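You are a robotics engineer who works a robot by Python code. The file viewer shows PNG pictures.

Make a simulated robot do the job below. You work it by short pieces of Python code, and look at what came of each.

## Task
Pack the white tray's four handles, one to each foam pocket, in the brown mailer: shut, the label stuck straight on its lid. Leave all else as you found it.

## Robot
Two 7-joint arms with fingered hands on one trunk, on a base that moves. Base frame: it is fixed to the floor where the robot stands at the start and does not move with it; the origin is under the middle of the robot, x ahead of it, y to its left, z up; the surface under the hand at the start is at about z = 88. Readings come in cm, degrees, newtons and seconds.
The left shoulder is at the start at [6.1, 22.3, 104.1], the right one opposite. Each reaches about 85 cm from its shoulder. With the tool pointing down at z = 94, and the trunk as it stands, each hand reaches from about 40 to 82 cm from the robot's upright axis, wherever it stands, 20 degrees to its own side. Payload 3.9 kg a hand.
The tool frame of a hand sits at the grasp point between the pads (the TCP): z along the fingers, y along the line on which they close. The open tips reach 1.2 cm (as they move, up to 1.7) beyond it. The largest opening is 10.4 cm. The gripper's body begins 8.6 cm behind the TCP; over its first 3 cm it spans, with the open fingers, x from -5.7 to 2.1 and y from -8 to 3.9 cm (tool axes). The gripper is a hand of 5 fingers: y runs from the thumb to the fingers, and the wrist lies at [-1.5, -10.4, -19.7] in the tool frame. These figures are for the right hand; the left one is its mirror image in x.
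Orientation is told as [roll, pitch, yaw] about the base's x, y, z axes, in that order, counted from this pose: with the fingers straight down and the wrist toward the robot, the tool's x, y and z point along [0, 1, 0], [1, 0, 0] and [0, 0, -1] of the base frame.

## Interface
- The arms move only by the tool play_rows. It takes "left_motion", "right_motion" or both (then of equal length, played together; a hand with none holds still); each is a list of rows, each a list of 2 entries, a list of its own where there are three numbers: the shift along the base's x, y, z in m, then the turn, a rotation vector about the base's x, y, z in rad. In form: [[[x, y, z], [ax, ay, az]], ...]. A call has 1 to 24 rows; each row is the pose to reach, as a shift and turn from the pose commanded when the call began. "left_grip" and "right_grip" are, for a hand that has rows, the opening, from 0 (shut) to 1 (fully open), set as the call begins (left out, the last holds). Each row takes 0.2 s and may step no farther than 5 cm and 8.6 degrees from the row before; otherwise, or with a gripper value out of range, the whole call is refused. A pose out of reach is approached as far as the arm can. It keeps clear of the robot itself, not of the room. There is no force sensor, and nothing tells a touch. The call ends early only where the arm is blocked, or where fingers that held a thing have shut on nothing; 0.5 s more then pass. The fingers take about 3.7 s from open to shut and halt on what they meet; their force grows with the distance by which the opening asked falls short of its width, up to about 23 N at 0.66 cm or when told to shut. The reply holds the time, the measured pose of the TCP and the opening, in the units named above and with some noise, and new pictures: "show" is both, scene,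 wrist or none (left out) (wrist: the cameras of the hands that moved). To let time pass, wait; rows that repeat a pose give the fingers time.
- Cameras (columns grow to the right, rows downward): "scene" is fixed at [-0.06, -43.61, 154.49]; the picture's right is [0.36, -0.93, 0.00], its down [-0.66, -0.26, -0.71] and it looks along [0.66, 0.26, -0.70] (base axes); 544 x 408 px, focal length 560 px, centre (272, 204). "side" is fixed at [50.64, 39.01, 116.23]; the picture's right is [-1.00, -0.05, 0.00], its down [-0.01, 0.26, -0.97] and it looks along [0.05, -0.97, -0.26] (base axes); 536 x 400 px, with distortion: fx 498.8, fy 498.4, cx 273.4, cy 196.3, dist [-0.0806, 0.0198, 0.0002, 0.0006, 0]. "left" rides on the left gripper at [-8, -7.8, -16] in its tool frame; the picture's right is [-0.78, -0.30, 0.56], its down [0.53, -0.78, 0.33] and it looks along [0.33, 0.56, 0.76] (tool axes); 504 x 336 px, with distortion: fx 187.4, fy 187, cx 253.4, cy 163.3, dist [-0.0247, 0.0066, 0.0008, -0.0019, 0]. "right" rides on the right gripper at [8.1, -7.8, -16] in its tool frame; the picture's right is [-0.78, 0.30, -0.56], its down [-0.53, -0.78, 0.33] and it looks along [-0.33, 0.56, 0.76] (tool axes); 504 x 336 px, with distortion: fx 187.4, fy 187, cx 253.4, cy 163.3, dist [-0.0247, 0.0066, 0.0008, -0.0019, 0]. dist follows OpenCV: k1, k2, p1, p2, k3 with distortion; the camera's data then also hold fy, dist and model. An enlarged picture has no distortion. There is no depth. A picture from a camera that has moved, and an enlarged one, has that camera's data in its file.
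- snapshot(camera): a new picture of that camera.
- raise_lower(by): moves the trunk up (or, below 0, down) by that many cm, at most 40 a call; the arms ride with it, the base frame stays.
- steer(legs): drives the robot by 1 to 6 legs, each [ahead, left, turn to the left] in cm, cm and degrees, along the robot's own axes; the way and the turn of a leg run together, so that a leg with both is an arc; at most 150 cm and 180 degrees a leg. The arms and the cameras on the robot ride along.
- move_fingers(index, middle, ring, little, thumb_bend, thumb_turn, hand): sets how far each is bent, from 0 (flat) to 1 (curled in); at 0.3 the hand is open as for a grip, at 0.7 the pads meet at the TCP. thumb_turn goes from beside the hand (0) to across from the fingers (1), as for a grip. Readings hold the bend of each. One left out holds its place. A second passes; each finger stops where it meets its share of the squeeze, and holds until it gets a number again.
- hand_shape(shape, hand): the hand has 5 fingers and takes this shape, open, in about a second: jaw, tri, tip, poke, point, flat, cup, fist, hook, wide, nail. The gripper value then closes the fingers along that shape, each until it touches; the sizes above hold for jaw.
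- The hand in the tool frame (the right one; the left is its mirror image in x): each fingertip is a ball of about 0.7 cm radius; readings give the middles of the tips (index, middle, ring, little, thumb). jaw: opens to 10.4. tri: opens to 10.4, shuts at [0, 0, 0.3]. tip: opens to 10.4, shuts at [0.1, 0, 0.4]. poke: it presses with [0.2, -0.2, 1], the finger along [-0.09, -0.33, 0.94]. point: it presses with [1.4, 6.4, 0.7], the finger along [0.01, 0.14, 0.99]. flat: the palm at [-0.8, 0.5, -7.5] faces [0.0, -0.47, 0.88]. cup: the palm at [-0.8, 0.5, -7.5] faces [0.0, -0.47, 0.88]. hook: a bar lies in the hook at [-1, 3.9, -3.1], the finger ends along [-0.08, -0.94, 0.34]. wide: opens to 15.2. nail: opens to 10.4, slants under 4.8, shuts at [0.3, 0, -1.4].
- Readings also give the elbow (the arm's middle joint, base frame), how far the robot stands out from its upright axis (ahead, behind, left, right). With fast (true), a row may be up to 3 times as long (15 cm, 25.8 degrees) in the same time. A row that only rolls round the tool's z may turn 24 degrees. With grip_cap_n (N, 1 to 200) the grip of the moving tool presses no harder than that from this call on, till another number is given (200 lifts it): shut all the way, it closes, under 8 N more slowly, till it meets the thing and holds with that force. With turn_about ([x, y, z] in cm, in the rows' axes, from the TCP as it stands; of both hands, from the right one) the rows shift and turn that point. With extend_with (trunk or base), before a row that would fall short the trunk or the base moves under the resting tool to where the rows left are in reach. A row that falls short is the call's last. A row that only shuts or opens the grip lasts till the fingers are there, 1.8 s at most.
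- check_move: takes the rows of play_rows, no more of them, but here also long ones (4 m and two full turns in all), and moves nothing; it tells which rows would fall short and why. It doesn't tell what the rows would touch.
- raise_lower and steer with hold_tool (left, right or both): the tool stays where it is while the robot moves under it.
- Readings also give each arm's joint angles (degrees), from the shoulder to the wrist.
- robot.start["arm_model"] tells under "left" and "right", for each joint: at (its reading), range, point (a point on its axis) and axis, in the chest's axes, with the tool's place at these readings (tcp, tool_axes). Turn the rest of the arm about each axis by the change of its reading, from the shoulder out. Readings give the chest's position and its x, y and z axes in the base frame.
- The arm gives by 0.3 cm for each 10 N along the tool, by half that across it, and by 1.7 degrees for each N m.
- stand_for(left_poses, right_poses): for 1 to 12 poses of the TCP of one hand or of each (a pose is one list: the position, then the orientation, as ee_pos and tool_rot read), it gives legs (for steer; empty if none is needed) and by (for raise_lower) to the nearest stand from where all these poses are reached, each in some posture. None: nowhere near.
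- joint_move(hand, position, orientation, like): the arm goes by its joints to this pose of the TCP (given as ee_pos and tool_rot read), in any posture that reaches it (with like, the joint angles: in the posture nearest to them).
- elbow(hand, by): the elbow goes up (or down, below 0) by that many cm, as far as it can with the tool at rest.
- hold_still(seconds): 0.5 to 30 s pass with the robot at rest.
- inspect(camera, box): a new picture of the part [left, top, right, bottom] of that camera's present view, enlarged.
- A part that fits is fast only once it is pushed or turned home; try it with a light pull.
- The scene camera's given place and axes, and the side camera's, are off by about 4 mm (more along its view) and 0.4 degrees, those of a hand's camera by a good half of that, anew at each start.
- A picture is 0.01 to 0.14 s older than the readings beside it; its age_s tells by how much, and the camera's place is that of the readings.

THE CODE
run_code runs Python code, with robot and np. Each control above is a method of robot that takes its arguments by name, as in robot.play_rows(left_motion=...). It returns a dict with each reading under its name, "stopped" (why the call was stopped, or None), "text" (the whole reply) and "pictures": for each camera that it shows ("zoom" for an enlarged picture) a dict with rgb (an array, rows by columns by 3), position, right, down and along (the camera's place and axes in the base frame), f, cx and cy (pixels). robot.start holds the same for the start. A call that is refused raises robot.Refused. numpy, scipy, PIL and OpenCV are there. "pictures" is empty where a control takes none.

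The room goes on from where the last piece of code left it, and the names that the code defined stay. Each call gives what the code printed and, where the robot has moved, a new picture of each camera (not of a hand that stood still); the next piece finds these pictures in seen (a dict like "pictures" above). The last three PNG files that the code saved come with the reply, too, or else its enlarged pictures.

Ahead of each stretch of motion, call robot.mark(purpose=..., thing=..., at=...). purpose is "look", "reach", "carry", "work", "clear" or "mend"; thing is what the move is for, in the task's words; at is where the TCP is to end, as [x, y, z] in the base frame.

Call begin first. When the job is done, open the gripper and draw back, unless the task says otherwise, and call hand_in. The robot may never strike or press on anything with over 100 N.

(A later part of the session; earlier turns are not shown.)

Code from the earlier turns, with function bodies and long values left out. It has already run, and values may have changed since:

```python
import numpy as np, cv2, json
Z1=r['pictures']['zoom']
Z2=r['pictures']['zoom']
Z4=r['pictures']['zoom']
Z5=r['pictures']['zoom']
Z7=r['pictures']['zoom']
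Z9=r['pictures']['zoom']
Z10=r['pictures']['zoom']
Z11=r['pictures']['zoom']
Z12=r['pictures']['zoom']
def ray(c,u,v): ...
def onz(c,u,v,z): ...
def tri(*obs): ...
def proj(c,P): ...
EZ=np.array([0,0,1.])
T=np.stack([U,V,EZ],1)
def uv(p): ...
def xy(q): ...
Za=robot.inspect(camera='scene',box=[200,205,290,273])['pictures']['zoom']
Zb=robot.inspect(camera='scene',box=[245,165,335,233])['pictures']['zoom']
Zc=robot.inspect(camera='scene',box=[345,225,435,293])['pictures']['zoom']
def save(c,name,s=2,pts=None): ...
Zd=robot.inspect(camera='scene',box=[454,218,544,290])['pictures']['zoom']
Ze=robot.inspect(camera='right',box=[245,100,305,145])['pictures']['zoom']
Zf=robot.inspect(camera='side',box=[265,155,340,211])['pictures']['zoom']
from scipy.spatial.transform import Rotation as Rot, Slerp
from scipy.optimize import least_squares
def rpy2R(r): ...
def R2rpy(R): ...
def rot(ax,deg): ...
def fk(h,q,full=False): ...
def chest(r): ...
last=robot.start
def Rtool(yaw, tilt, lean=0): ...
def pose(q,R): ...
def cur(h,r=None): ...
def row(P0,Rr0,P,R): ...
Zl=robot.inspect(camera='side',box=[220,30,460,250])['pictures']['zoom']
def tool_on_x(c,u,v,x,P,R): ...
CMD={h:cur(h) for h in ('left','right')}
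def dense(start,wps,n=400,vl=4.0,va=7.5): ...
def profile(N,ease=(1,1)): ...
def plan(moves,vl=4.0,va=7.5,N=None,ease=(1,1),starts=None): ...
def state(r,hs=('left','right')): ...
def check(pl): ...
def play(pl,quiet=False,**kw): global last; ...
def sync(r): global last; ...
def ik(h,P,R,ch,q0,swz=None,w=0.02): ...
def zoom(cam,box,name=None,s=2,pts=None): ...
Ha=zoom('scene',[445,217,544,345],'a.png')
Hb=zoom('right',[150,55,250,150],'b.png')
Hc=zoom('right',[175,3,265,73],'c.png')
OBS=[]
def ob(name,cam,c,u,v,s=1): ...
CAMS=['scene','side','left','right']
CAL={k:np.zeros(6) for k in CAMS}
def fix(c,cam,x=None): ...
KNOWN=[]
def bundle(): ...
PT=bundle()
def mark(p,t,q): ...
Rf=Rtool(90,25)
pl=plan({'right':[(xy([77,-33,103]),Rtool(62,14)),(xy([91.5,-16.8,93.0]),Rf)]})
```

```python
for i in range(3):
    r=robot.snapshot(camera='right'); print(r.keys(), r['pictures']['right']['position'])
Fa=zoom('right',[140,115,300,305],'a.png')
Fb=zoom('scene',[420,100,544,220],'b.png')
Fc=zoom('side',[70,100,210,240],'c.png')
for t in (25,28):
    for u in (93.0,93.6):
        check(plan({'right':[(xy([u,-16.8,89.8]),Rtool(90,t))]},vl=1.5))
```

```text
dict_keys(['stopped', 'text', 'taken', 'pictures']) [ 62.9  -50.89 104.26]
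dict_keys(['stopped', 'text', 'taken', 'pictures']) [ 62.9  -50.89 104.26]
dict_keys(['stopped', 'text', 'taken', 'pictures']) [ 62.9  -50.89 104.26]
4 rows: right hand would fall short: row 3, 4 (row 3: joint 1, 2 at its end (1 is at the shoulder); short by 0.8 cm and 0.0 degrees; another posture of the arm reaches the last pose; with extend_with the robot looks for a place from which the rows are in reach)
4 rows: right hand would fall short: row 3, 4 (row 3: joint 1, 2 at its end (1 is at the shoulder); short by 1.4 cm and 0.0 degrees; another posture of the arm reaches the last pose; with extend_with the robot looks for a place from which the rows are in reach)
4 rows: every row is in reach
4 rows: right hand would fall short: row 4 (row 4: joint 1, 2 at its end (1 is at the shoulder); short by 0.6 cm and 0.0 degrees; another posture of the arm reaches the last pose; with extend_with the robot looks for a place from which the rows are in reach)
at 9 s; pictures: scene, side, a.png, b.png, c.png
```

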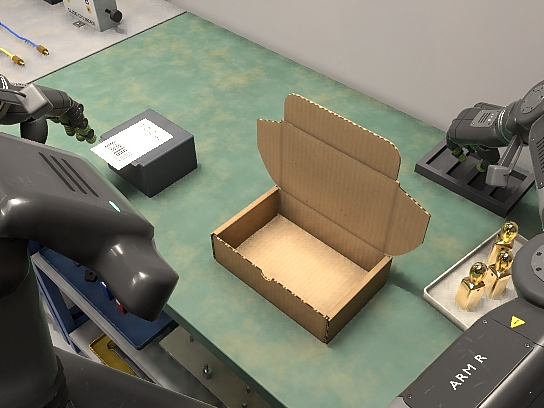

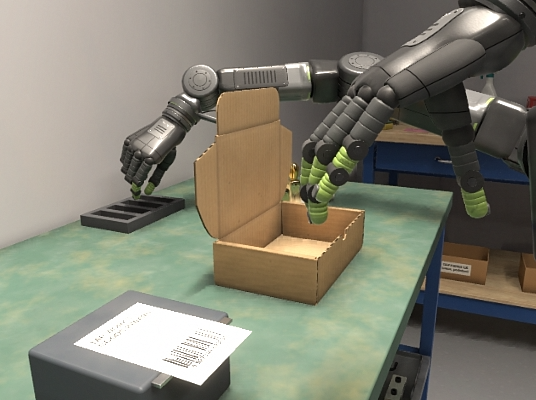

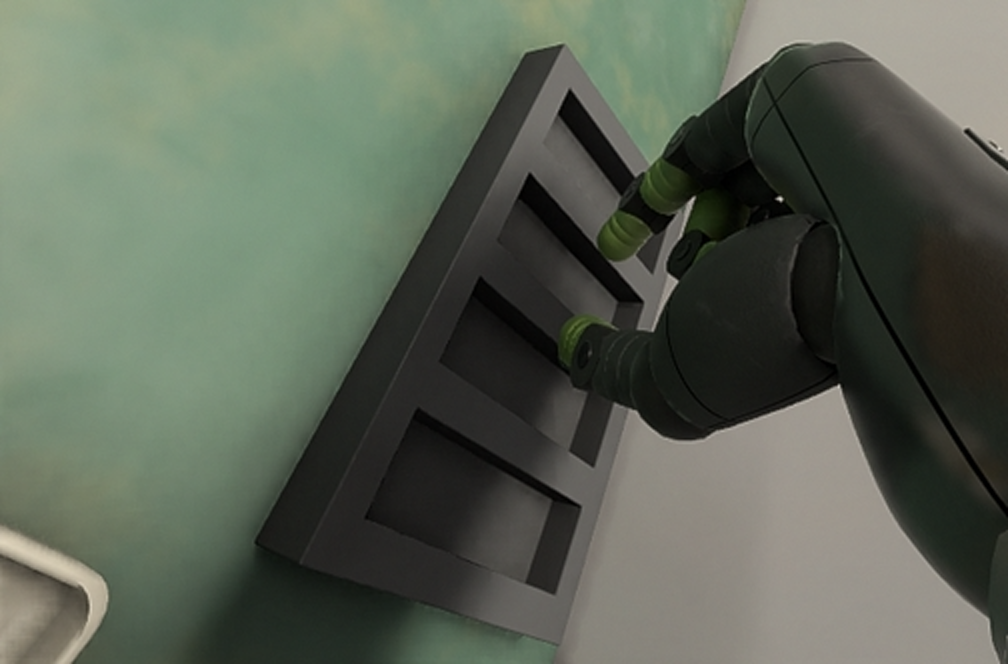

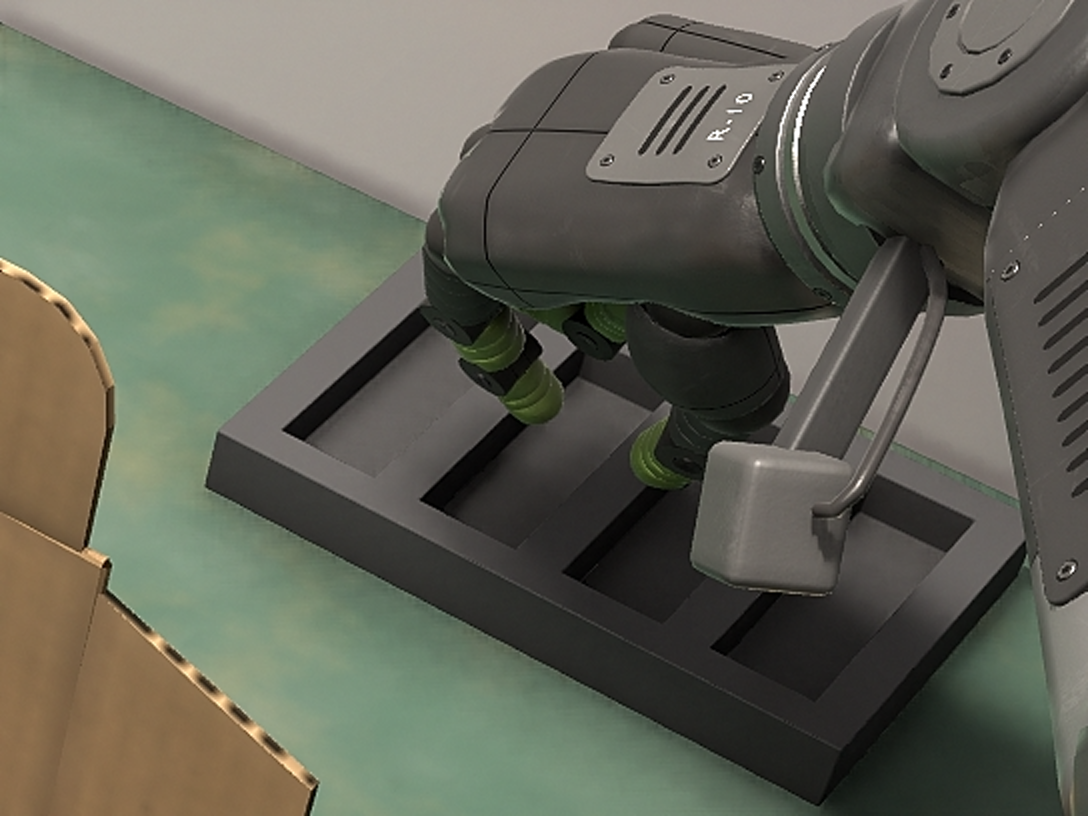

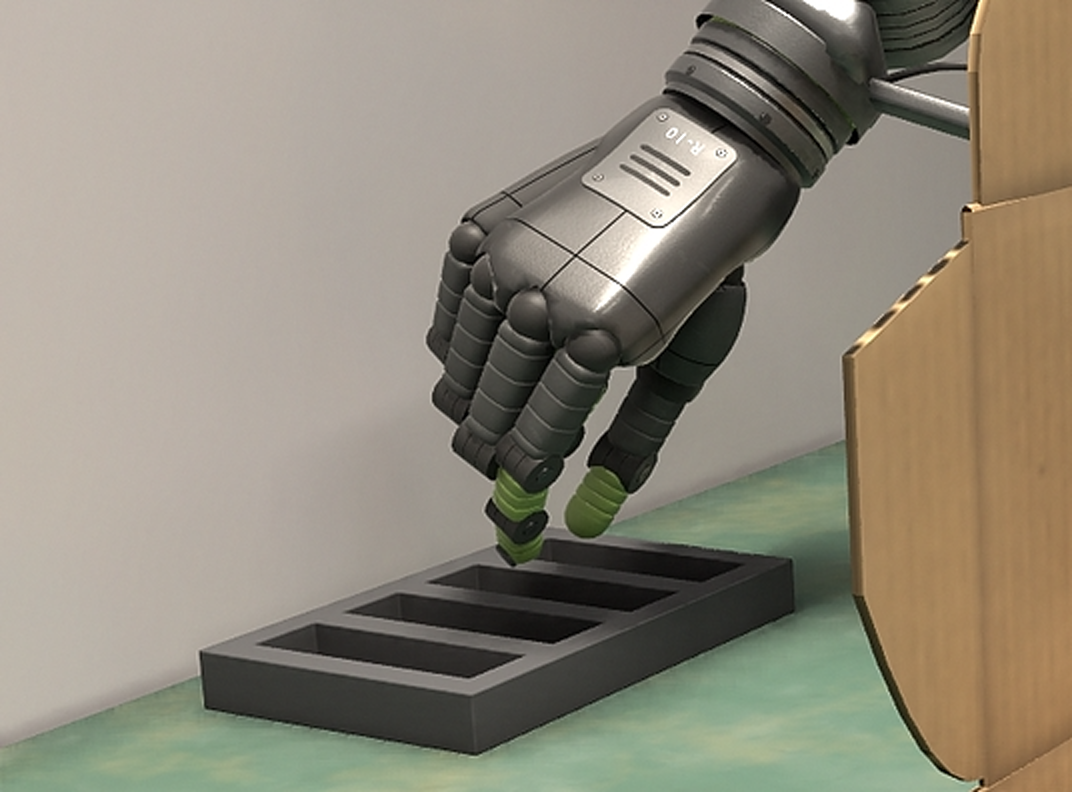

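```python
for n,p in dict(fFL=(565,43),fFLb=(527,53),fFR=(301,563),fFRb=(255,542),fBR=(559,646),p1a=(569,88),p4a=(418,408),p4c=(557,594)).items(): ob(n,'right',Fa,*p,s=2)
P,R=cur('right'); tp=np.array(last['right_fingertips'])
for i,l in ((0,[('scene',Fb,540,400),('side',Fc,520,543),('right',Fa,617,241)]),(4,[('scene',Fb,655,460),('side',Fc,587,516),('right',Fa,580,337)])):
    print(i,uv(P+R@tp[i]),uv(tri(*[(fix(c,cam),u/2,v/2) for cam,c,u,v in l])[0]))
    for cam,c,u,v in l: KNOWN.append((P+R@tp[i],cam,c,u/2,v/2))
P_,R_=cur('left',robot.start); tp_=np.array(robot.start['left_fingertips'])
KNOWN.append((P_+R_@tp_[4],'side',Zl,619/2,703/2)); KNOWN.append((P_+R_@tp_[4],'scene',Z9,280,369))
PT=bundle()
for k,v in PT.items(): print(k,v)
for nm,l in dict(PIP=[('scene',Fb,448,327),('side',Fc,541,470),('right',Fa,678,140)],DIP=[('scene',Fb,484,378),('side',Fc,533,523),('right',Fa,629,195)],tIP=[('scene',Fb,690,462),('side',Fc,646,468),('right',Fa,585,357)]).items():
    p,e=tri(*[(fix(c,cam),u/2,v/2) for cam,c,u,v in l]); print(nm,R.T@(p-P),e)
for t in (29,30,31):
    check(plan({'right':[(xy([93.6,-16.85,89.6]),Rtool(90,t))]},vl=1.5))
```

```text
0 [ 91.47 -14.96  92.85] [ 91.64 -14.82  92.61]
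4 [ 91.36 -18.34  92.96] [ 91.48 -18.15  92.68]
rms 0.4298678322842058 {'scene': array([-0.05, -0.29,  0.29, -0.18,  0.14,  0.42]), 'side': array([ 0.06,  0.09,  0.36, -0.08,  0.05,  0.13]), 'left': array([-0.12, -0.2 , -0.11,  0.04, -0.06, -0.07]), 'right': array([ 0.  ,  0.21, -0.25,  0.05,  0.13,  0.04])}
bBLf [63.71  2.18 88.91]
bBLt [64.34  3.16 94.15]
bBRt [ 65.51 -18.19  92.63]
bFLb [50.36  3.03 88.15]
bFLt [50.32  3.25 94.11]
bFRb [ 50.41 -18.53  88.16]
fBL [99.19 -8.38 90.12]
fBR [ 99.04 -25.52  90.12]
fFL [88.2  -8.34 90.11]
fFLb [88.28 -8.33 88.17]
fFR [ 88.15 -25.45  90.1 ]
fFRb [ 88.28 -25.51  88.13]
h1hole [ 77.7  -29.04  92.48]
h2b0 [ 71.73 -31.32  88.45]
h2b1 [ 73.56 -32.16  88.45]
h2hole [ 72.13 -30.15  92.7 ]
h3b0 [ 67.41 -29.5   88.45]
h3b1 [ 69.51 -30.5   88.45]
h3b2 [ 68.28 -27.56  88.45]
h3hole [ 68.49 -29.95  92.54]
h4b0 [ 67.7  -36.52  88.45]
h4b1 [ 69.17 -37.88  88.45]
h4hole [ 68.55 -35.47  92.54]
h4k [ 69.   -36.26  95.92]
labL [48.96 30.68 95.55]
labR [48.93 23.07 95.56]
lidL [ 64.25   1.82 107.43]
lidR [ 64.06 -17.4  107.53]
p1a [89.33 -9.53 90.11]
p1b [98.03 -9.57 90.12]
p4a [ 89.31 -21.54  90.11]
p4c [ 97.96 -24.27  90.12]
wL1 [ 64.25   6.83 105.11]
wL2 [64.25  6.93 99.91]
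wR1 [ 64.31 -22.21 105.05]
PIP [ 0.98  3.32 -3.4 ] [0.08, 0.11, 0.04]
DIP [ 0.72  2.48 -1.06] [0.08, 0.06, 0.09]
tIP [ 0.76 -2.97 -1.88] [0.03, 0.02, 0.04]
4 rows: every row is in reach
4 rows: every row is in reach
4 rows: every row is in reach
at 9 s; pictures: scene, side
```

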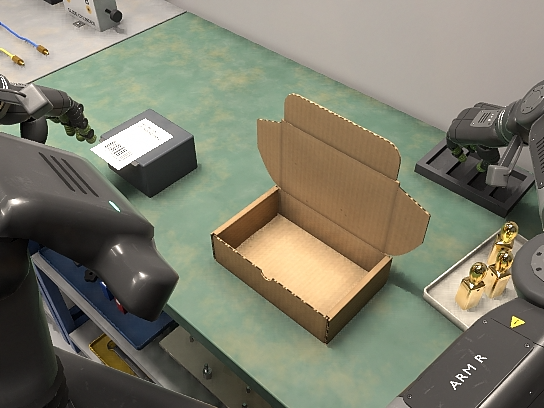

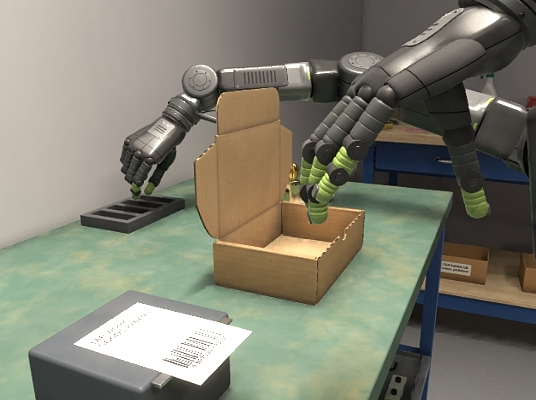

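```python
CMD['right']=(CMD['right'][0]+xy([-0.18,0.24,0.17]),CMD['right'][1])
Rf=Rtool(90,30)
pl=plan({'right':[(xy([93.45,-16.8,89.8]),Rf)]},vl=1.6)
def grip(h,val,n=1,**kw):
    return play({h:[CMD[h]]*n},**{h+'_grip':val},**kw)
if check(pl):
    r=play(pl)
    if r['stopped'] is None:
        grip('right',0.0,grip_cap_n=10)
Fa2=zoom('right',[140,115,300,305],'a.png')
```

```text
4 rows: every row is in reach
t 10.7 stopped None
right uv [ 93.54 -16.94  89.87] err [ 0.09 -0.14  0.07] roterr 0.4 open 2.11 tip bend [0.63, 0.93, 0.95, 0.96, 0.62, 1.0] 
  tips [[-0.04, 1.56, 0.37], [-0.77, -0.26, -4.71], [-2.48, -0.78, -5.55], [-3.6, -0.78, -6.15], [-0.04, -1.94, 0.31]] 
  q [-64.3, 146.3, 58.9, 45.3, 143.6, -44.7, -85.6] elbow [ 57.18 -40.37 110.3 ]
chest [ 14.02 -15.15 104.67] base [4.71, -19.72, 0.1]
t 12.2 stopped None
right uv [ 93.53 -16.95  89.88] err [ 0.08 -0.15  0.08] roterr 0.3 open 1.19 tip bend [0.66, 0.96, 0.99, 1.0, 0.67, 1.0] 
  tips [[0.17, 1.23, 0.33], [-0.94, -0.3, -5.23], [-2.51, -0.63, -6.11], [-3.56, -0.72, -6.65], [-0.06, -1.07, 0.17]] 
  q [-64.3, 146.3, 58.9, 45.4, 143.5, -44.7, -85.5] elbow [ 57.46 -39.92 110.78]
chest [ 14.02 -15.15 104.67] base [4.71, -19.72, 0.1]
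at 12 s; pictures: scene, right, side, a.png
```

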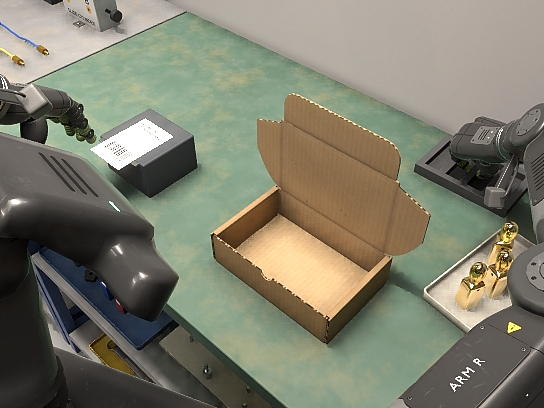

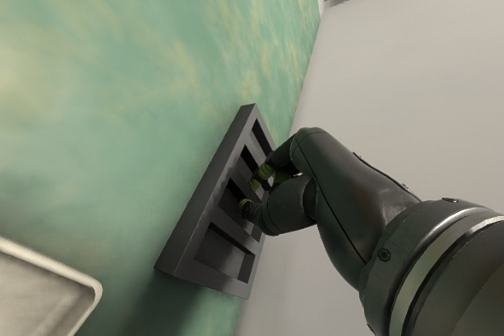

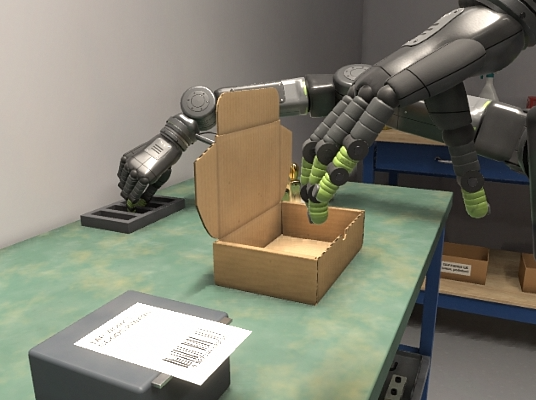

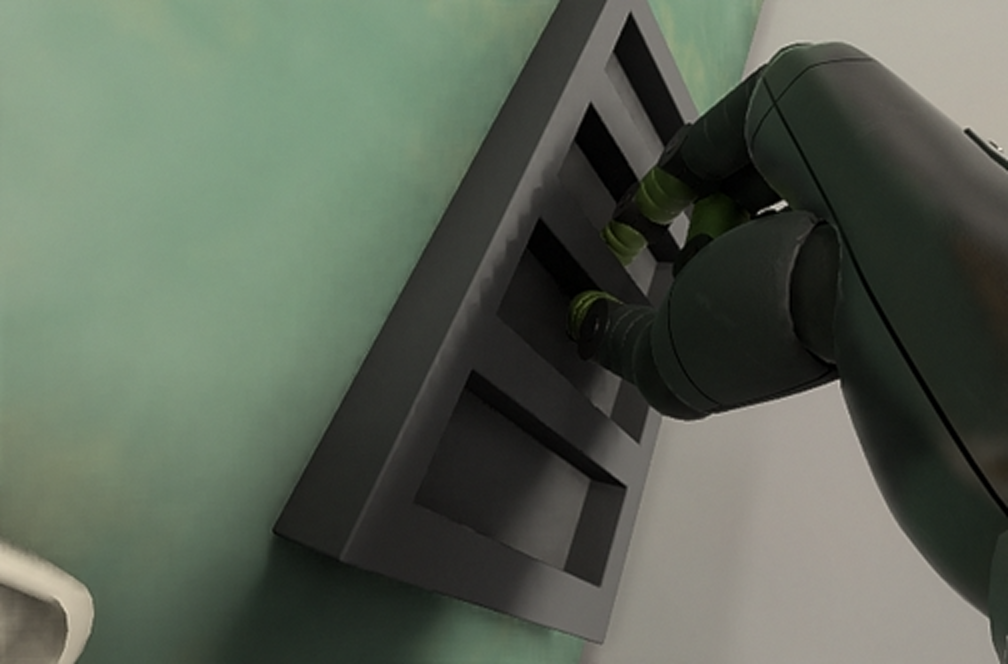

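```python
full=[(xy([92.8,-17,92.5]),Rf),(xy([88,-22,100]),Rf),(xy([76,-33.5,102]),Rf),(xy([60,-33.5,102]),Rf),(xy([55,-27,101]),Rf),(xy([55.5,-12,98.5]),Rf),(xy([56.6,-7.9,97]),Rf),(xy([57,-7.9,90.2]),Rf)]
if check(plan({'right':full})):
    mark('carry','foam',[57,-7.9,90.2])
    play(plan({'right':full[:2]},vl=3))
Fa3=zoom('right',[140,95,300,305],'a.png'); Fc3=zoom('side',[70,80,250,240],'b.png')
```

```text
22 rows: every row is in reach
t 13.9 stopped None
right uv [ 88.19 -22.06  99.93] err [ 0.19 -0.06 -0.07] roterr 0.2 open 1.19 tip bend [0.66, 1.0, 1.0, 1.0, 0.67, 1.0] 
  tips [[0.17, 1.23, 0.33], [-0.81, -0.31, -5.93], [-2.53, -0.52, -6.49], [-3.64, -0.65, -6.99], [-0.06, -1.07, 0.17]] 
  q [-45.8, 134.6, 54.2, 64.2, 136.7, -49.5, -75.0] elbow [ 53.02 -47.91 116.34]
chest [ 13.99 -15.19 104.67] base [4.71, -19.72, 0.1]
at 14 s; pictures: scene, right, side, a.png, b.png
```

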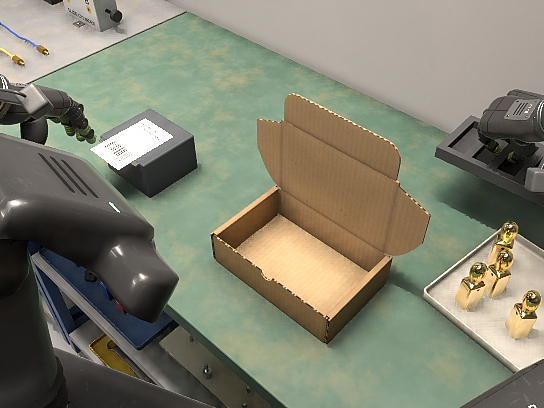

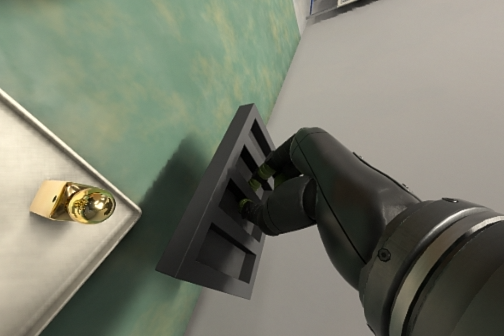

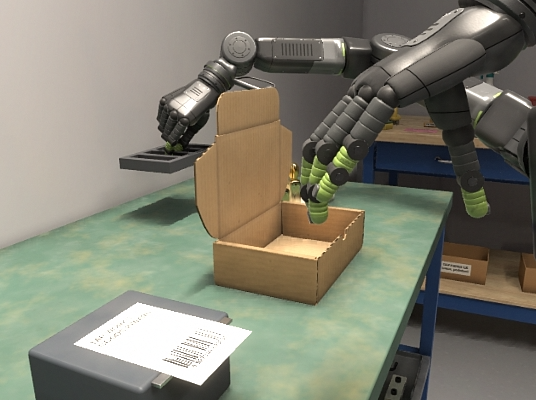

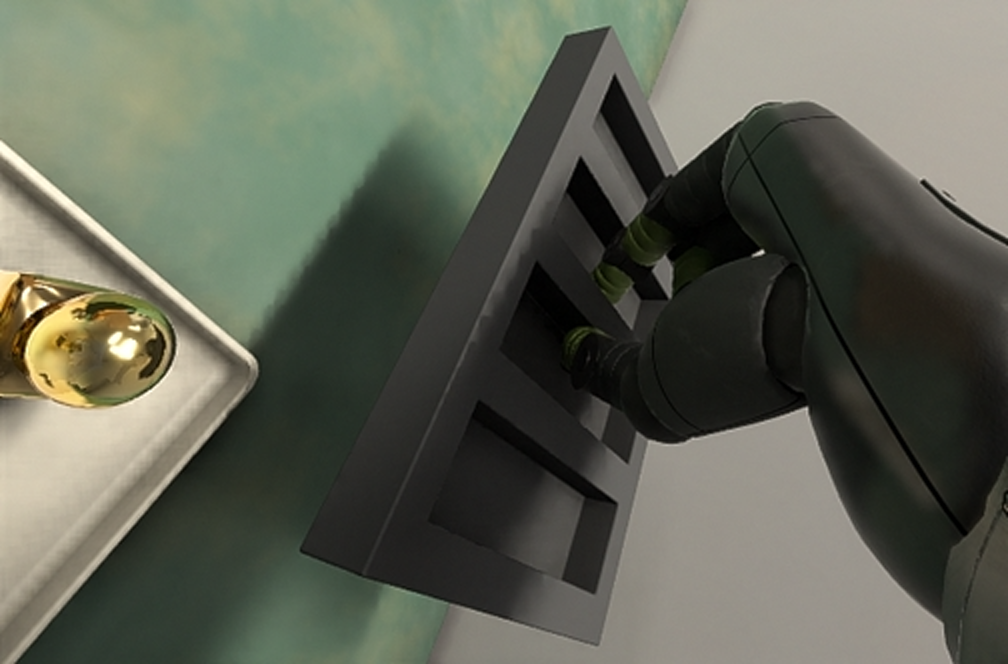

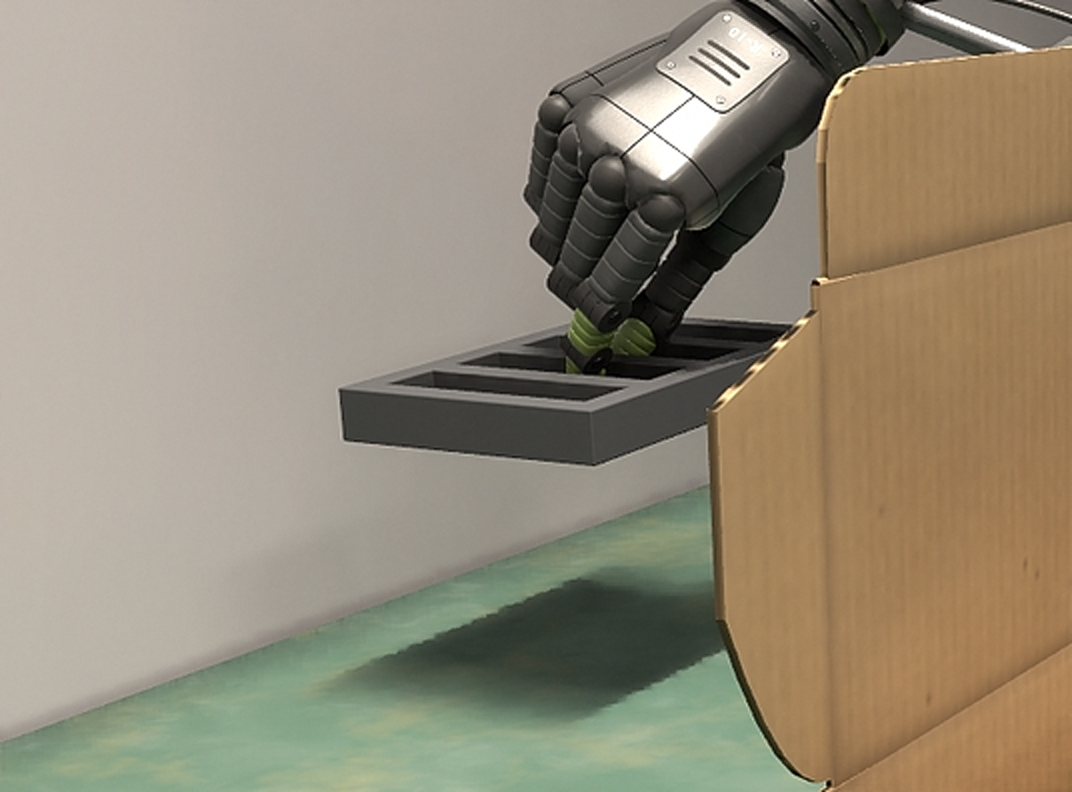

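```python
FM=dict(FL=[-5.48,8.58,0],FR=[-5.48,-8.58,0],BL=[5.48,8.58,0],BR=[5.48,-8.58,0],FLb=[-5.48,8.58,-1.97],FRb=[-5.48,-8.58,-1.97],BLb=[5.48,8.58,-1.97])
for i in range(4):
    vc=6.0-4*i
    FM[f'p{i+1}a']=[-4.35,vc+1.36,0];FM[f'p{i+1}b']=[4.35,vc+1.36,0];FM[f'p{i+1}c']=[4.35,vc-1.36,0];FM[f'p{i+1}d']=[-4.35,vc-1.36,0]
def fitpose(M,obs,q0,R_0=None,s=2):
    R_0=T if R_0 is None else R_0
    def pose_(x): return xy(x[:3]),T@Rot.from_rotvec(np.radians(x[3:])).as_matrix()@T.T@R_0
    def f(x):
        p,R=pose_(x)
        return np.concatenate([proj(fix(c,cam),p+R@np.array(M[n] if isinstance(n,str) else n))[0]-np.array([u,v])/s for cam,c,n,u,v in obs])
    r=least_squares(f,np.r_[q0,0,0,0]); print('fit',r.x,'rms px %.2f'%np.sqrt(np.mean(r.fun**2))); return pose_(r.x)
pf,Rfo=fitpose(FM,[('right',Fa3,'FL',610,26),('right',Fa3,'FLb',566,36),('right',Fa3,'FR',363,576),('right',Fa3,'FRb',300,550),('right',Fa3,'BR',599,645),('right',Fa3,'p4a',479,400),('right',Fa3,'p4c',598,593),('right',Fa3,'p1a',614,73),('side',Fc3,'FL',592,408),('side',Fc3,'BL',338,389),('side',Fc3,'FLb',595,465),('side',Fc3,'BLb',343,440)],[88,-22,100])
print('foam - cmd',uv(pf-CMD['right'][0]))
wp=[(xy([77,-33.5,102]),Rf),(xy([60,-33.5,101.5]),Rf),(xy([55.5,-27,100.5]),Rf),(xy([56,-13,98.5]),Rf),(xy([57.2,-7.9,97.3]),Rf)]
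pl=plan({'right':wp}); print([uv(p[0]).round(1).tolist() for p in pl['right']])
if check(pl): play(pl)
Fa4=zoom('right',[110,60,310,320],'a.png'); Fb4=zoom('scene',[190,130,410,350],'b.png'); Fc4=zoom('side',[190,170,380,310],'c.png')
```

```text
fit [ 88.22 -22.01 100.24  -1.24   0.05   0.93] rms px 0.54
foam - cmd [ 0.22 -0.01  0.24]
[[87.1, -23.7, 100.3], [85.1, -27.1, 100.9], [82.8, -30.2, 101.4], [79.8, -32.7, 101.9], [76.0, -33.5, 102.0], [72.1, -33.5, 101.9], [68.2, -33.5, 101.9], [64.3, -33.5, 101.7], [60.3, -33.5, 101.5], [57.2, -31.4, 101.1], [55.6, -27.9, 100.6], [55.5, -24.0, 100.1], [55.6, -20.1, 99.6], [55.8, -16.2, 99.0], [56.1, -12.3, 98.4], [56.8, -9.4, 97.7], [57.2, -7.9, 97.3]]
17 rows: every row is in reach
t 17.7 stopped None
right uv [57.26 -7.96 97.36] err [ 0.06 -0.06  0.06] roterr 0.4 open 1.19 tip bend [0.66, 1.0, 1.0, 1.0, 0.67, 1.0] 
  tips [[0.17, 1.23, 0.33], [-0.81, -0.31, -5.93], [-2.53, -0.52, -6.49], [-3.64, -0.65, -6.99], [-0.06, -1.07, 0.17]] 
  q [-26.4, 139.2, 55.3, 130.0, 81.1, -39.6, 18.2] elbow [ 48.32 -47.13 124.  ]
chest [ 13.89 -15.15 104.76] base [4.71, -19.71, 0.1]
at 18 s; pictures: scene, right, side, a.png, b.png, c.png
```

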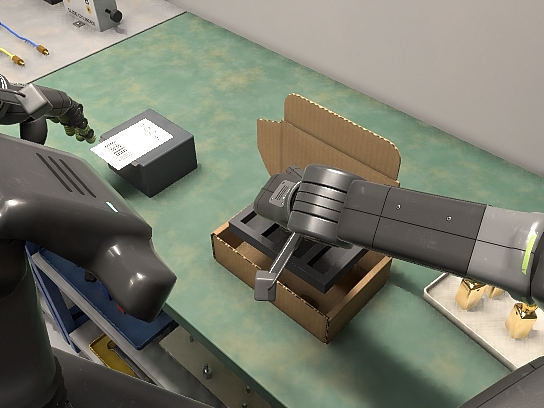

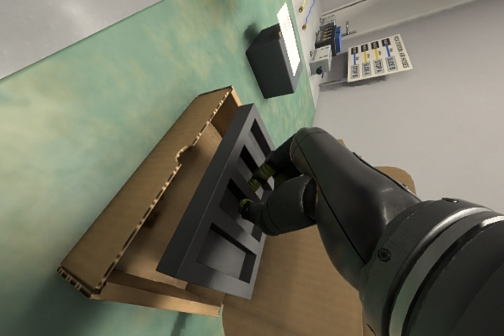

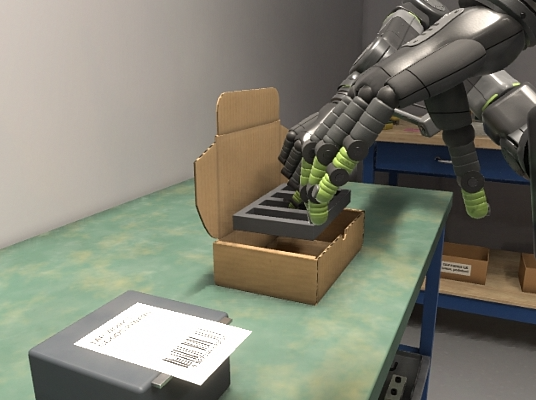

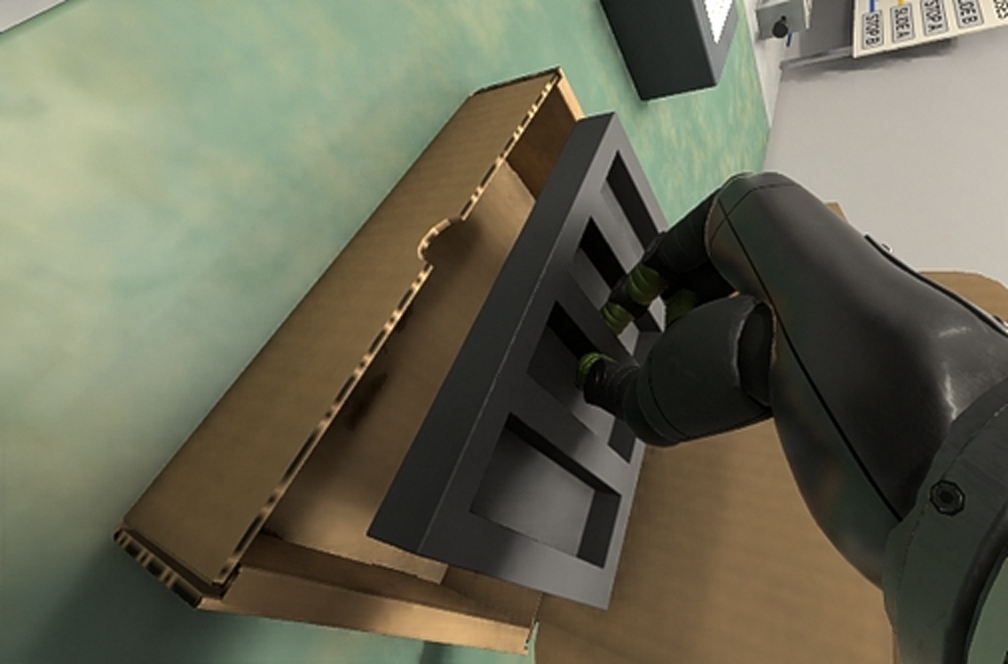

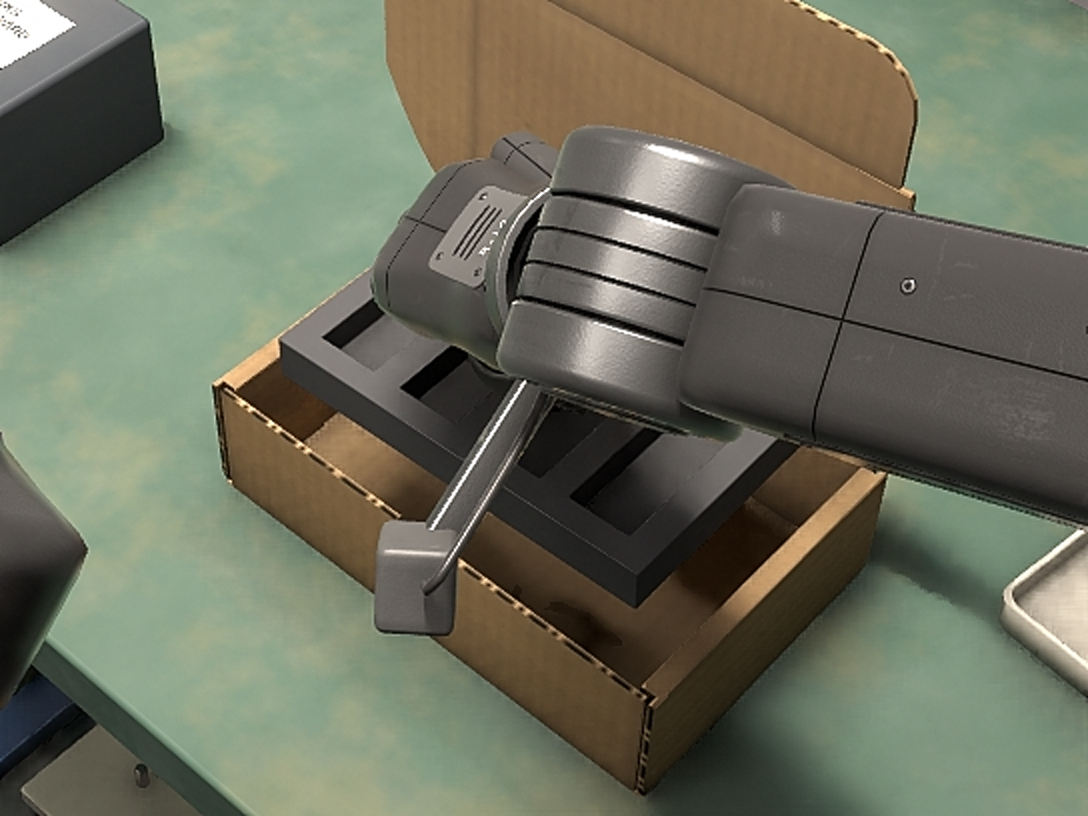

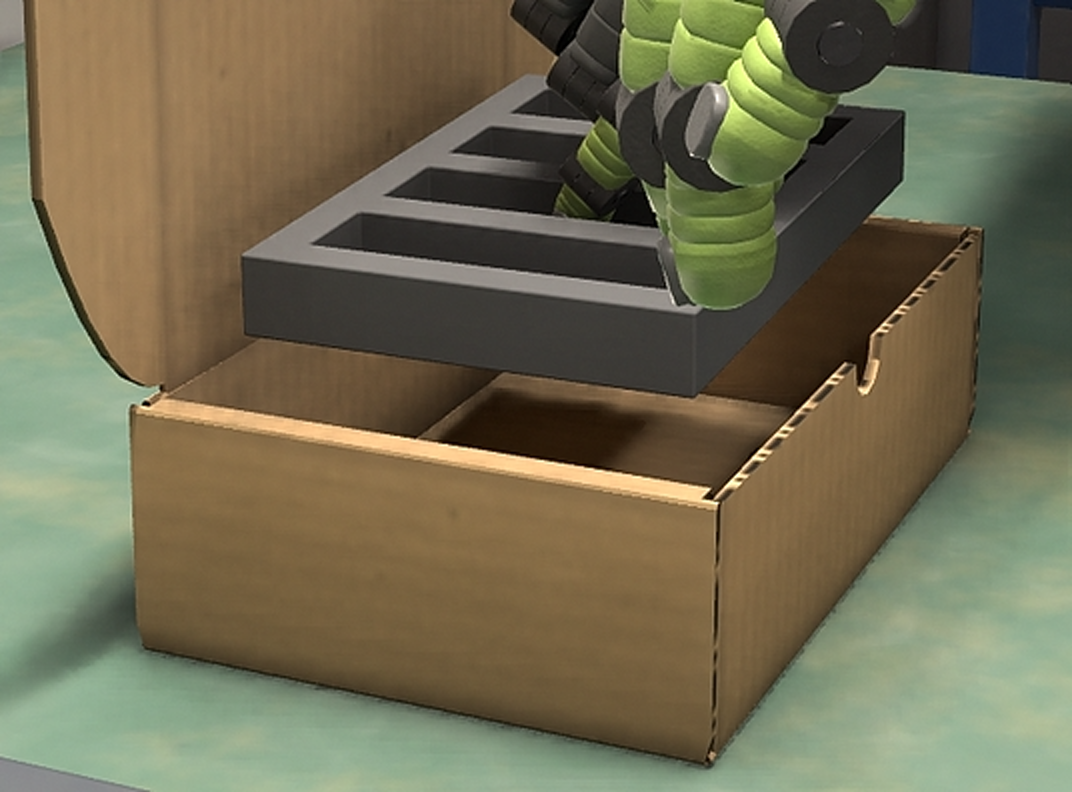

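```python
pf,Rfo=fitpose(FM,[('right',Fa4,'FL',613,112),('right',Fa4,'FR',418,555),('right',Fa4,'FRb',366,535),('right',Fa4,'BR',607,609),('right',Fa4,'p4a',511,412),('right',Fa4,'p4c',606,569),('side',Fc4,'FL',696,317),('side',Fc4,'BL',241,256),('side',Fc4,'FLb',696,397),('side',Fc4,'BLb',244,334),('side',Fc4,'FR',905,111),('side',Fc4,'BR',527,74),('scene',Fb4,'FL',279,338),('scene',Fb4,'FR',638,570),('scene',Fb4,'FRb',635,608)],[57,-8,97])
print('foam - cmd',uv(pf-CMD['right'][0]))
def tr(*l,s=2):
    p,e=tri(*[(fix(c,cam),u/s,v/s) for cam,c,u,v in l]); return uv(p),e
print('FRt',tr(('right',Fa4,198,607),('scene',Fb4,653,701),('side',Fc4,984,229)))
print('FLt',tr(('right',Fa4,559,67),('scene',Fb4,213,386),('side',Fc4,718,503)))
print('BRt',tr(('right',Fa4,533,655),('scene',Fb4,888,474)))
print('BLt',tr(('side',Fc4,131,407),('scene',Zb,189*2,119*2)))
print('FRb',tr(('right',Fa4,117,530),('scene',Fb4,642,794),('side',Fc4,971,436)))
print('FLb',tr(('right',Fa4,470,95),('scene',Fb4,226,484),('side',Fc4,712,765)))
```

```text
fit [57.37 -7.69 97.59 -2.12  0.17  0.88] rms px 1.30
foam - cmd [0.17 0.21 0.29]
FRt (array([ 50.33, -18.61,  94.16]), [0.12, 0.12, 0.16])
FLt (array([50.34,  3.27, 94.11]), [0.1, 0.07, 0.03])
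BRt (array([ 64.07, -18.76,  94.58]), [0.22, 0.22])
BLt (array([64.39,  3.22, 94.1 ]), [0.02, 0.02])
FRb (array([ 50.45, -18.53,  88.08]), [0.14, 0.06, 0.18])
FLb (array([50.41,  3.19, 88.11]), [0.15, 0.1, 0.05])
at 18 s; pictures: none, as the robot has not moved
```

```python
Rf2=T@Rot.from_rotvec(np.radians([1.9,-0.15,-0.85])).as_matrix()@T.T@Rf
pl=plan({'right':[(xy([57.5,-7.95,90.12]),Rf2)]},vl=2.0)
if check(pl):
    r=play(pl)
    if r['stopped'] is None:
        mark('clear','foam',[57.5,-7.95,90.12])
        grip('right',0.21)
Fa5=zoom('right',[110,40,330,330],'a.png'); Fb5=zoom('scene',[190,130,410,350],'b.png')
```

```text
5 rows: every row is in reach
t 19.0 stopped None
right uv [57.6  -8.14 90.22] err [ 0.1  -0.19  0.1 ] roterr 0.3 open 1.19 tip bend [0.66, 1.0, 1.0, 1.0, 0.67, 1.0] 
  tips [[0.17, 1.23, 0.33], [-0.81, -0.31, -5.93], [-2.53, -0.52, -6.49], [-3.64, -0.65, -6.99], [-0.06, -1.07, 0.17]] 
  q [-38.0, 137.6, 52.4, 134.6, 54.9, -39.4, 35.1] elbow [ 51.41 -46.84 119.62]
chest [ 13.91 -15.18 104.76] base [4.71, -19.72, 0.1]
t 20.5 stopped None
right uv [57.6  -8.14 90.24] err [ 0.1  -0.19  0.12] roterr 0.3 open 2.29 tip bend [0.61, 0.95, 0.97, 0.98, 0.61, 1.0] 
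  tips [[0.05, 1.71, 0.44], [-0.94, -0.52, -5.02], [-2.54, -0.76, -5.81], [-3.73, -0.83, -6.48], [0.01, -1.84, 0.3]] 
  q [-38.0, 137.6, 52.4, 134.6, 54.9, -39.4, 35.1] elbow [ 51.41 -46.84 119.62]
chest [ 13.89 -15.16 104.76] base [4.71, -19.72, 0.1]
at 20 s; pictures: scene, right, side, a.png, b.png
```

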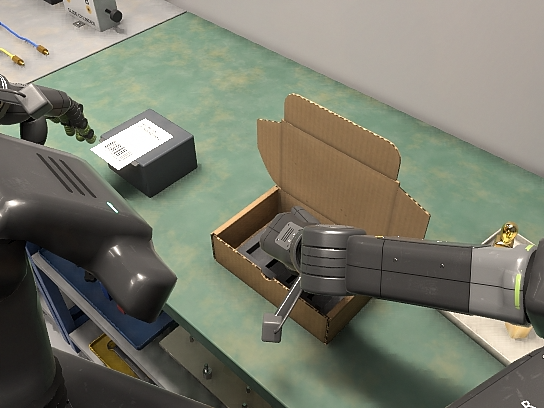

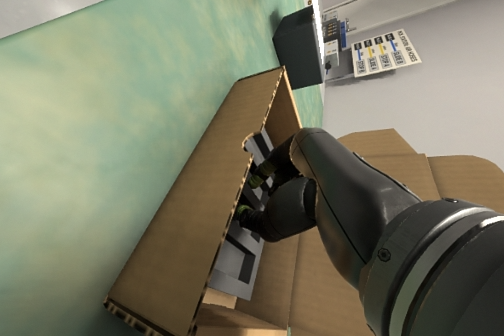

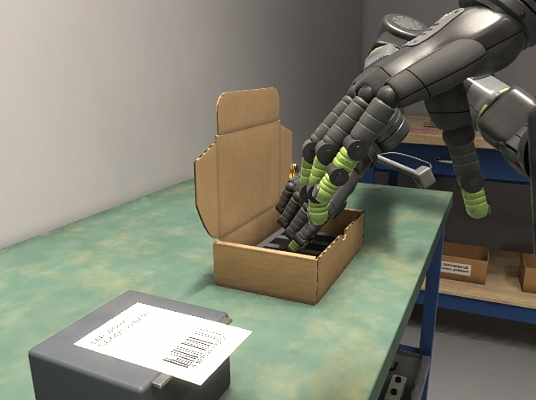

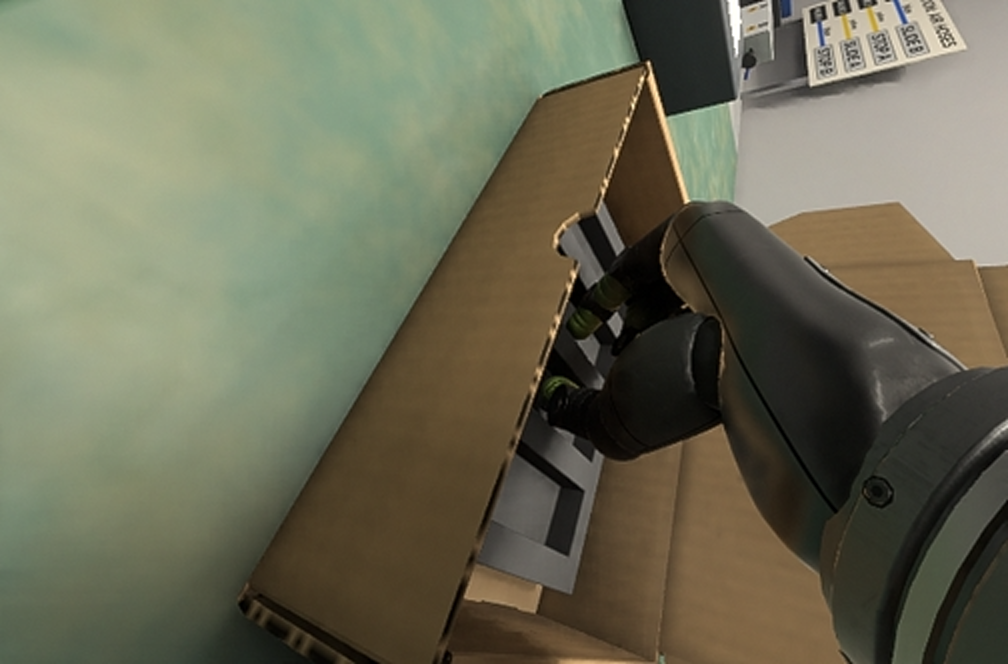

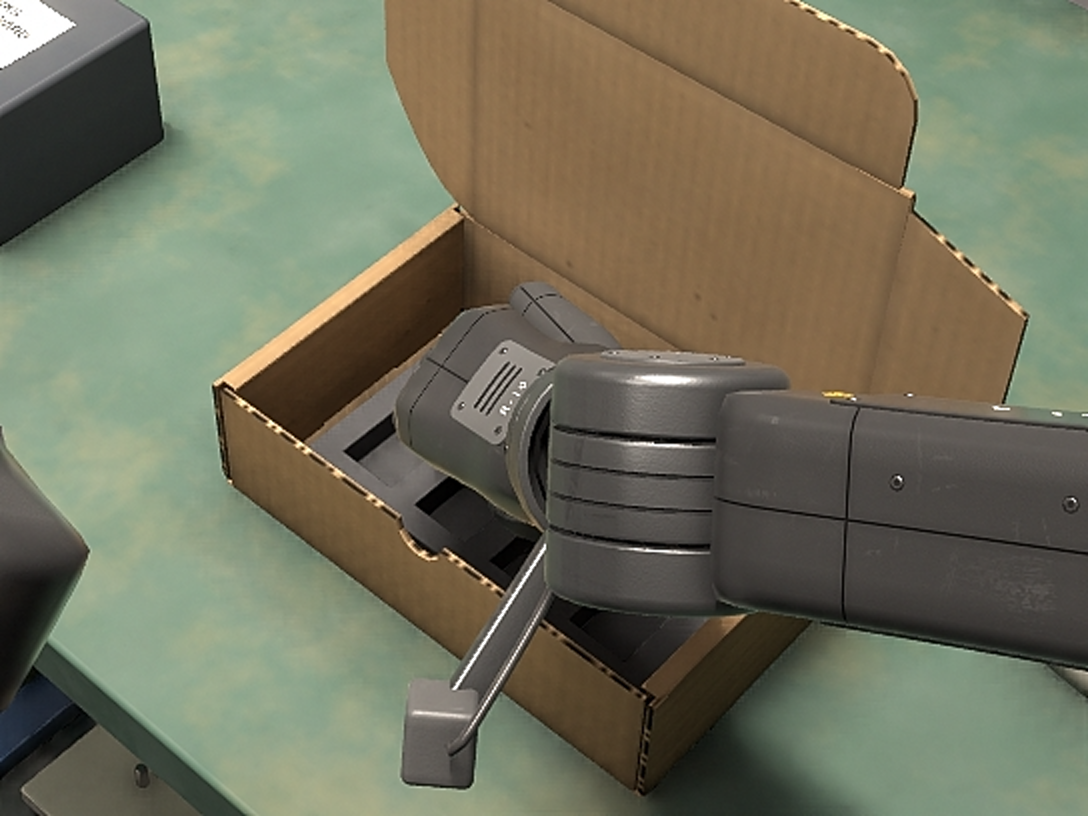

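```python
def caps2s(caps):
    S=[]
    for a,ra,b,rb,nm in caps:
        a=np.array(a,float);b=np.array(b,float);n=int(np.linalg.norm(b-a)/0.4)+2
        for t in np.linspace(0,1,n): S.append((a+(b-a)*t,ra+(rb-ra)*t,nm))
    return np.array([s[0] for s in S]),np.array([s[1] for s in S]),[s[2] for s in S]
PALM=[((x,2.3,-8.2),1.35,(-1.5+(x+1.5)*0.45,-4.5,-12),2.1,'palm') for x in (0.9,-0.8,-2.5,-4.4)]+[((-1.5,-6.6,-14.6),3.4,(-1.5,-10.4,-19.7),5.3,'wrist'),((1.5,-7,-15),0.8,(8.3,-8.4,-17),0.8,'bracket'),((8.5,-8.5,-17),2.1,(8.5,-8.5,-17),2.1,'cam')]
def handtip(o,h='right',extra=[]):
    d=(o-2.1)/2
    c=[((.8,3,-7.7),.9,(.2,3.38+.53*d,-3.4),.8,'iprox'),((.2,3.38+.53*d,-3.4),.75,(.05,2.58+.82*d,-1.06),.7,'imid'),((.05,2.58+.82*d,-1.06),.7,(0,1.69+d,.37),.68,'itip'),
       ((.3,-3.3,-8.5),1.9,(0,-3.1-.4*d,-5),1.2,'tbase'),((0,-3.1-.4*d,-5),1.0,(0,-2.87-.75*d,-1.88),.85,'tprox'),((0,-2.87-.75*d,-1.88),.85,(0,-1.69-d,.22),.7,'ttip')]
    for x,zp in ((-1.1,-2.9),(-2.8,-3.2),(-4.3,-4.1)):
        c+=[((x,3,-7.8),.9,(x,3.0,zp),.8,'curl'),((x,3.0,zp),.8,(x,0.3,zp-.7),.7,'curl'),((x,0.3,zp-.7),.7,(x,-.4,zp-2),.7,'curl')]
    P,r,n=caps2s(c+PALM)
    if h=='left': P=P*[-1,1,1]
    if extra:
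        P2,r2,n2=caps2s(extra); P=np.r_[P,P2]; r=np.r_[r,r2]; n=n+n2
    return P,r,n
def abox(lo,hi): lo=np.array(lo,float);hi=np.array(hi,float); return ((lo+hi)/2,(hi-lo)/2,np.eye(3))
def ybox(c,hs,yaw): return (np.array(c,float),np.array(hs,float),rot(EZ,yaw))
ENV={'table':abox([40,-62,85],[102,68,88.1]),'front':abox([50.3,-18.65,88],[50.65,3.25,94.1]),'lwall':abox([50.3,2.42,88],[64.4,3.25,94.15]),'rwall':abox([50.3,-18.65,88],[64.4,-17.82,94.15]),
 'lid':abox([64,-17.4,88],[64.4,1.95,112.6]),'wings':abox([64,-22.25,95],[64.4,6.9,106.5]),'disp':abox([52,20,88],[64,34,95.5]),'label':abox([48.9,23,95.45],[61,30.7,95.6])}
def clear(poses,model,env=None,skip=(),top=4):
    env=env or ENV; Pm,r,nm=model; out={}
    for k,(P,R) in enumerate(poses):
        W=uv(P+Pm@R.T)
        for e,(c,hs,Re) in env.items():
            if e in skip: continue
            q=np.abs((W-c)@Re)-hs; d=np.linalg.norm(np.maximum(q,0),axis=1)+np.minimum(q.max(1),0)-r
            i=d.argmin()
            if e not in out or d[i]<out[e][0]: out[e]=(round(float(d[i]),2),nm[i],k)
    print(sorted(out.items(),key=lambda a:a[1][0])[:top])
def fine(h,wps,start=None):
    P,R,c=dense(start or CMD[h],wps,n=100); return list(zip(P,R.as_matrix()))
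# handle poses
HW=1.12; HB=4.6
def hfit(obs,q0):
    def f(x):
        R=T@rot(EZ,x[2]); p=xy([x[0],x[1],88.42])
        return np.concatenate([proj(fix(c,cam),p+R@np.array(m))[0]-np.array([u,v])/2 for cam,c,m,u,v in obs])
    r=least_squares(f,q0); print(r.x,np.sqrt(np.mean(r.fun**2)).round(2)); return r.x
w=HW*0.98; K=[0,0,7.3]
H={}
H[4]=hfit([('scene',Ha,[-w,w,0],838,682),('scene',Ha,[-w,-w,0],885,777),('scene',Ha,[w,-w,0],976,771),('scene',Ha,[-w,w,HB],900,560),('scene',Ha,[-w,-w,HB],947,652),('scene',Ha,[w,-w,HB],1045,648),('scene',Ha,K,1012,533),('right',Hb,[-w,-w,0],457,580),('right',Hb,[w,-w,0],530,594),('right',Hb,[-w,-w,HB],513,501),('right',Hb,[w,-w,HB],588,519),('right',Hb,K,586,420)],[69,-36,-43])
H[3]=hfit([('scene',Ha,[-w,w,0],518,524),('scene',Ha,[-w,-w,0],577,597),('scene',Ha,[w,-w,0],664,565),('scene',Ha,[-w,w,HB],565,399),('scene',Ha,[-w,-w,HB],625,469),('scene',Ha,[w,-w,HB],716,436),('scene',Ha,K,669,348),('right',Hb,[-w,-w,0],287,385),('right',Hb,[w,-w,0],375,386),('right',Hb,[-w,-w,HB],323,279),('right',Hb,[w,-w,HB],417,288),('right',Hb,K,386,187)],[69,-29,-25])
H[2]=hfit([('scene',Ha,[-w,-w,0],746,523),('scene',Ha,[w,-w,0],818,495),('scene',Ha,[-w,w,HB],733,315),('scene',Ha,[-w,-w,HB],802,394),('scene',Ha,[w,-w,HB],879,368),('scene',Ha,K,838,270),('right',Hb,[-w,-w,0],450,386),('right',Hb,[w,-w,0],517,386),('right',Hb,[-w,-w,HB],497,290),('right',Hb,[w,-w,HB],571,294),('right',Hb,K,554,197)],[73,-30,-25])
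H[1]=hfit([('scene',Zd,[-w,w,0],441,528),('scene',Zd,[-w,w,HB],538,300),('scene',Zd,[-w,-w,HB],727,352),('scene',Zd,[w,w,HB],557,190),('scene',Ha,K,869,87),('right',Hb,K,644,95),('right',Ze,[-w,w,0],441,385),('right',Fa3,K,100,350)],[79,-28.6,20])
for k,x in H.items(): ENV[f'h{k}']=ybox([x[0],x[1],92.6],[HW,HW,4.2],x[2])
pts=[xy([H[4][0],H[4][1],z]) for z in np.arange(89,98,1.)]
save(fix(Zf,'side'),'a.png',2,pts)
```

```text
[ 69.18 -36.32 -42.07] 1.74
[ 68.87 -28.97 -24.68] 1.91
[ 73.13 -30.69 -24.37] 1.67
[ 78.54 -28.7   19.29] 2.67
at 20 s; pictures: a.png
```

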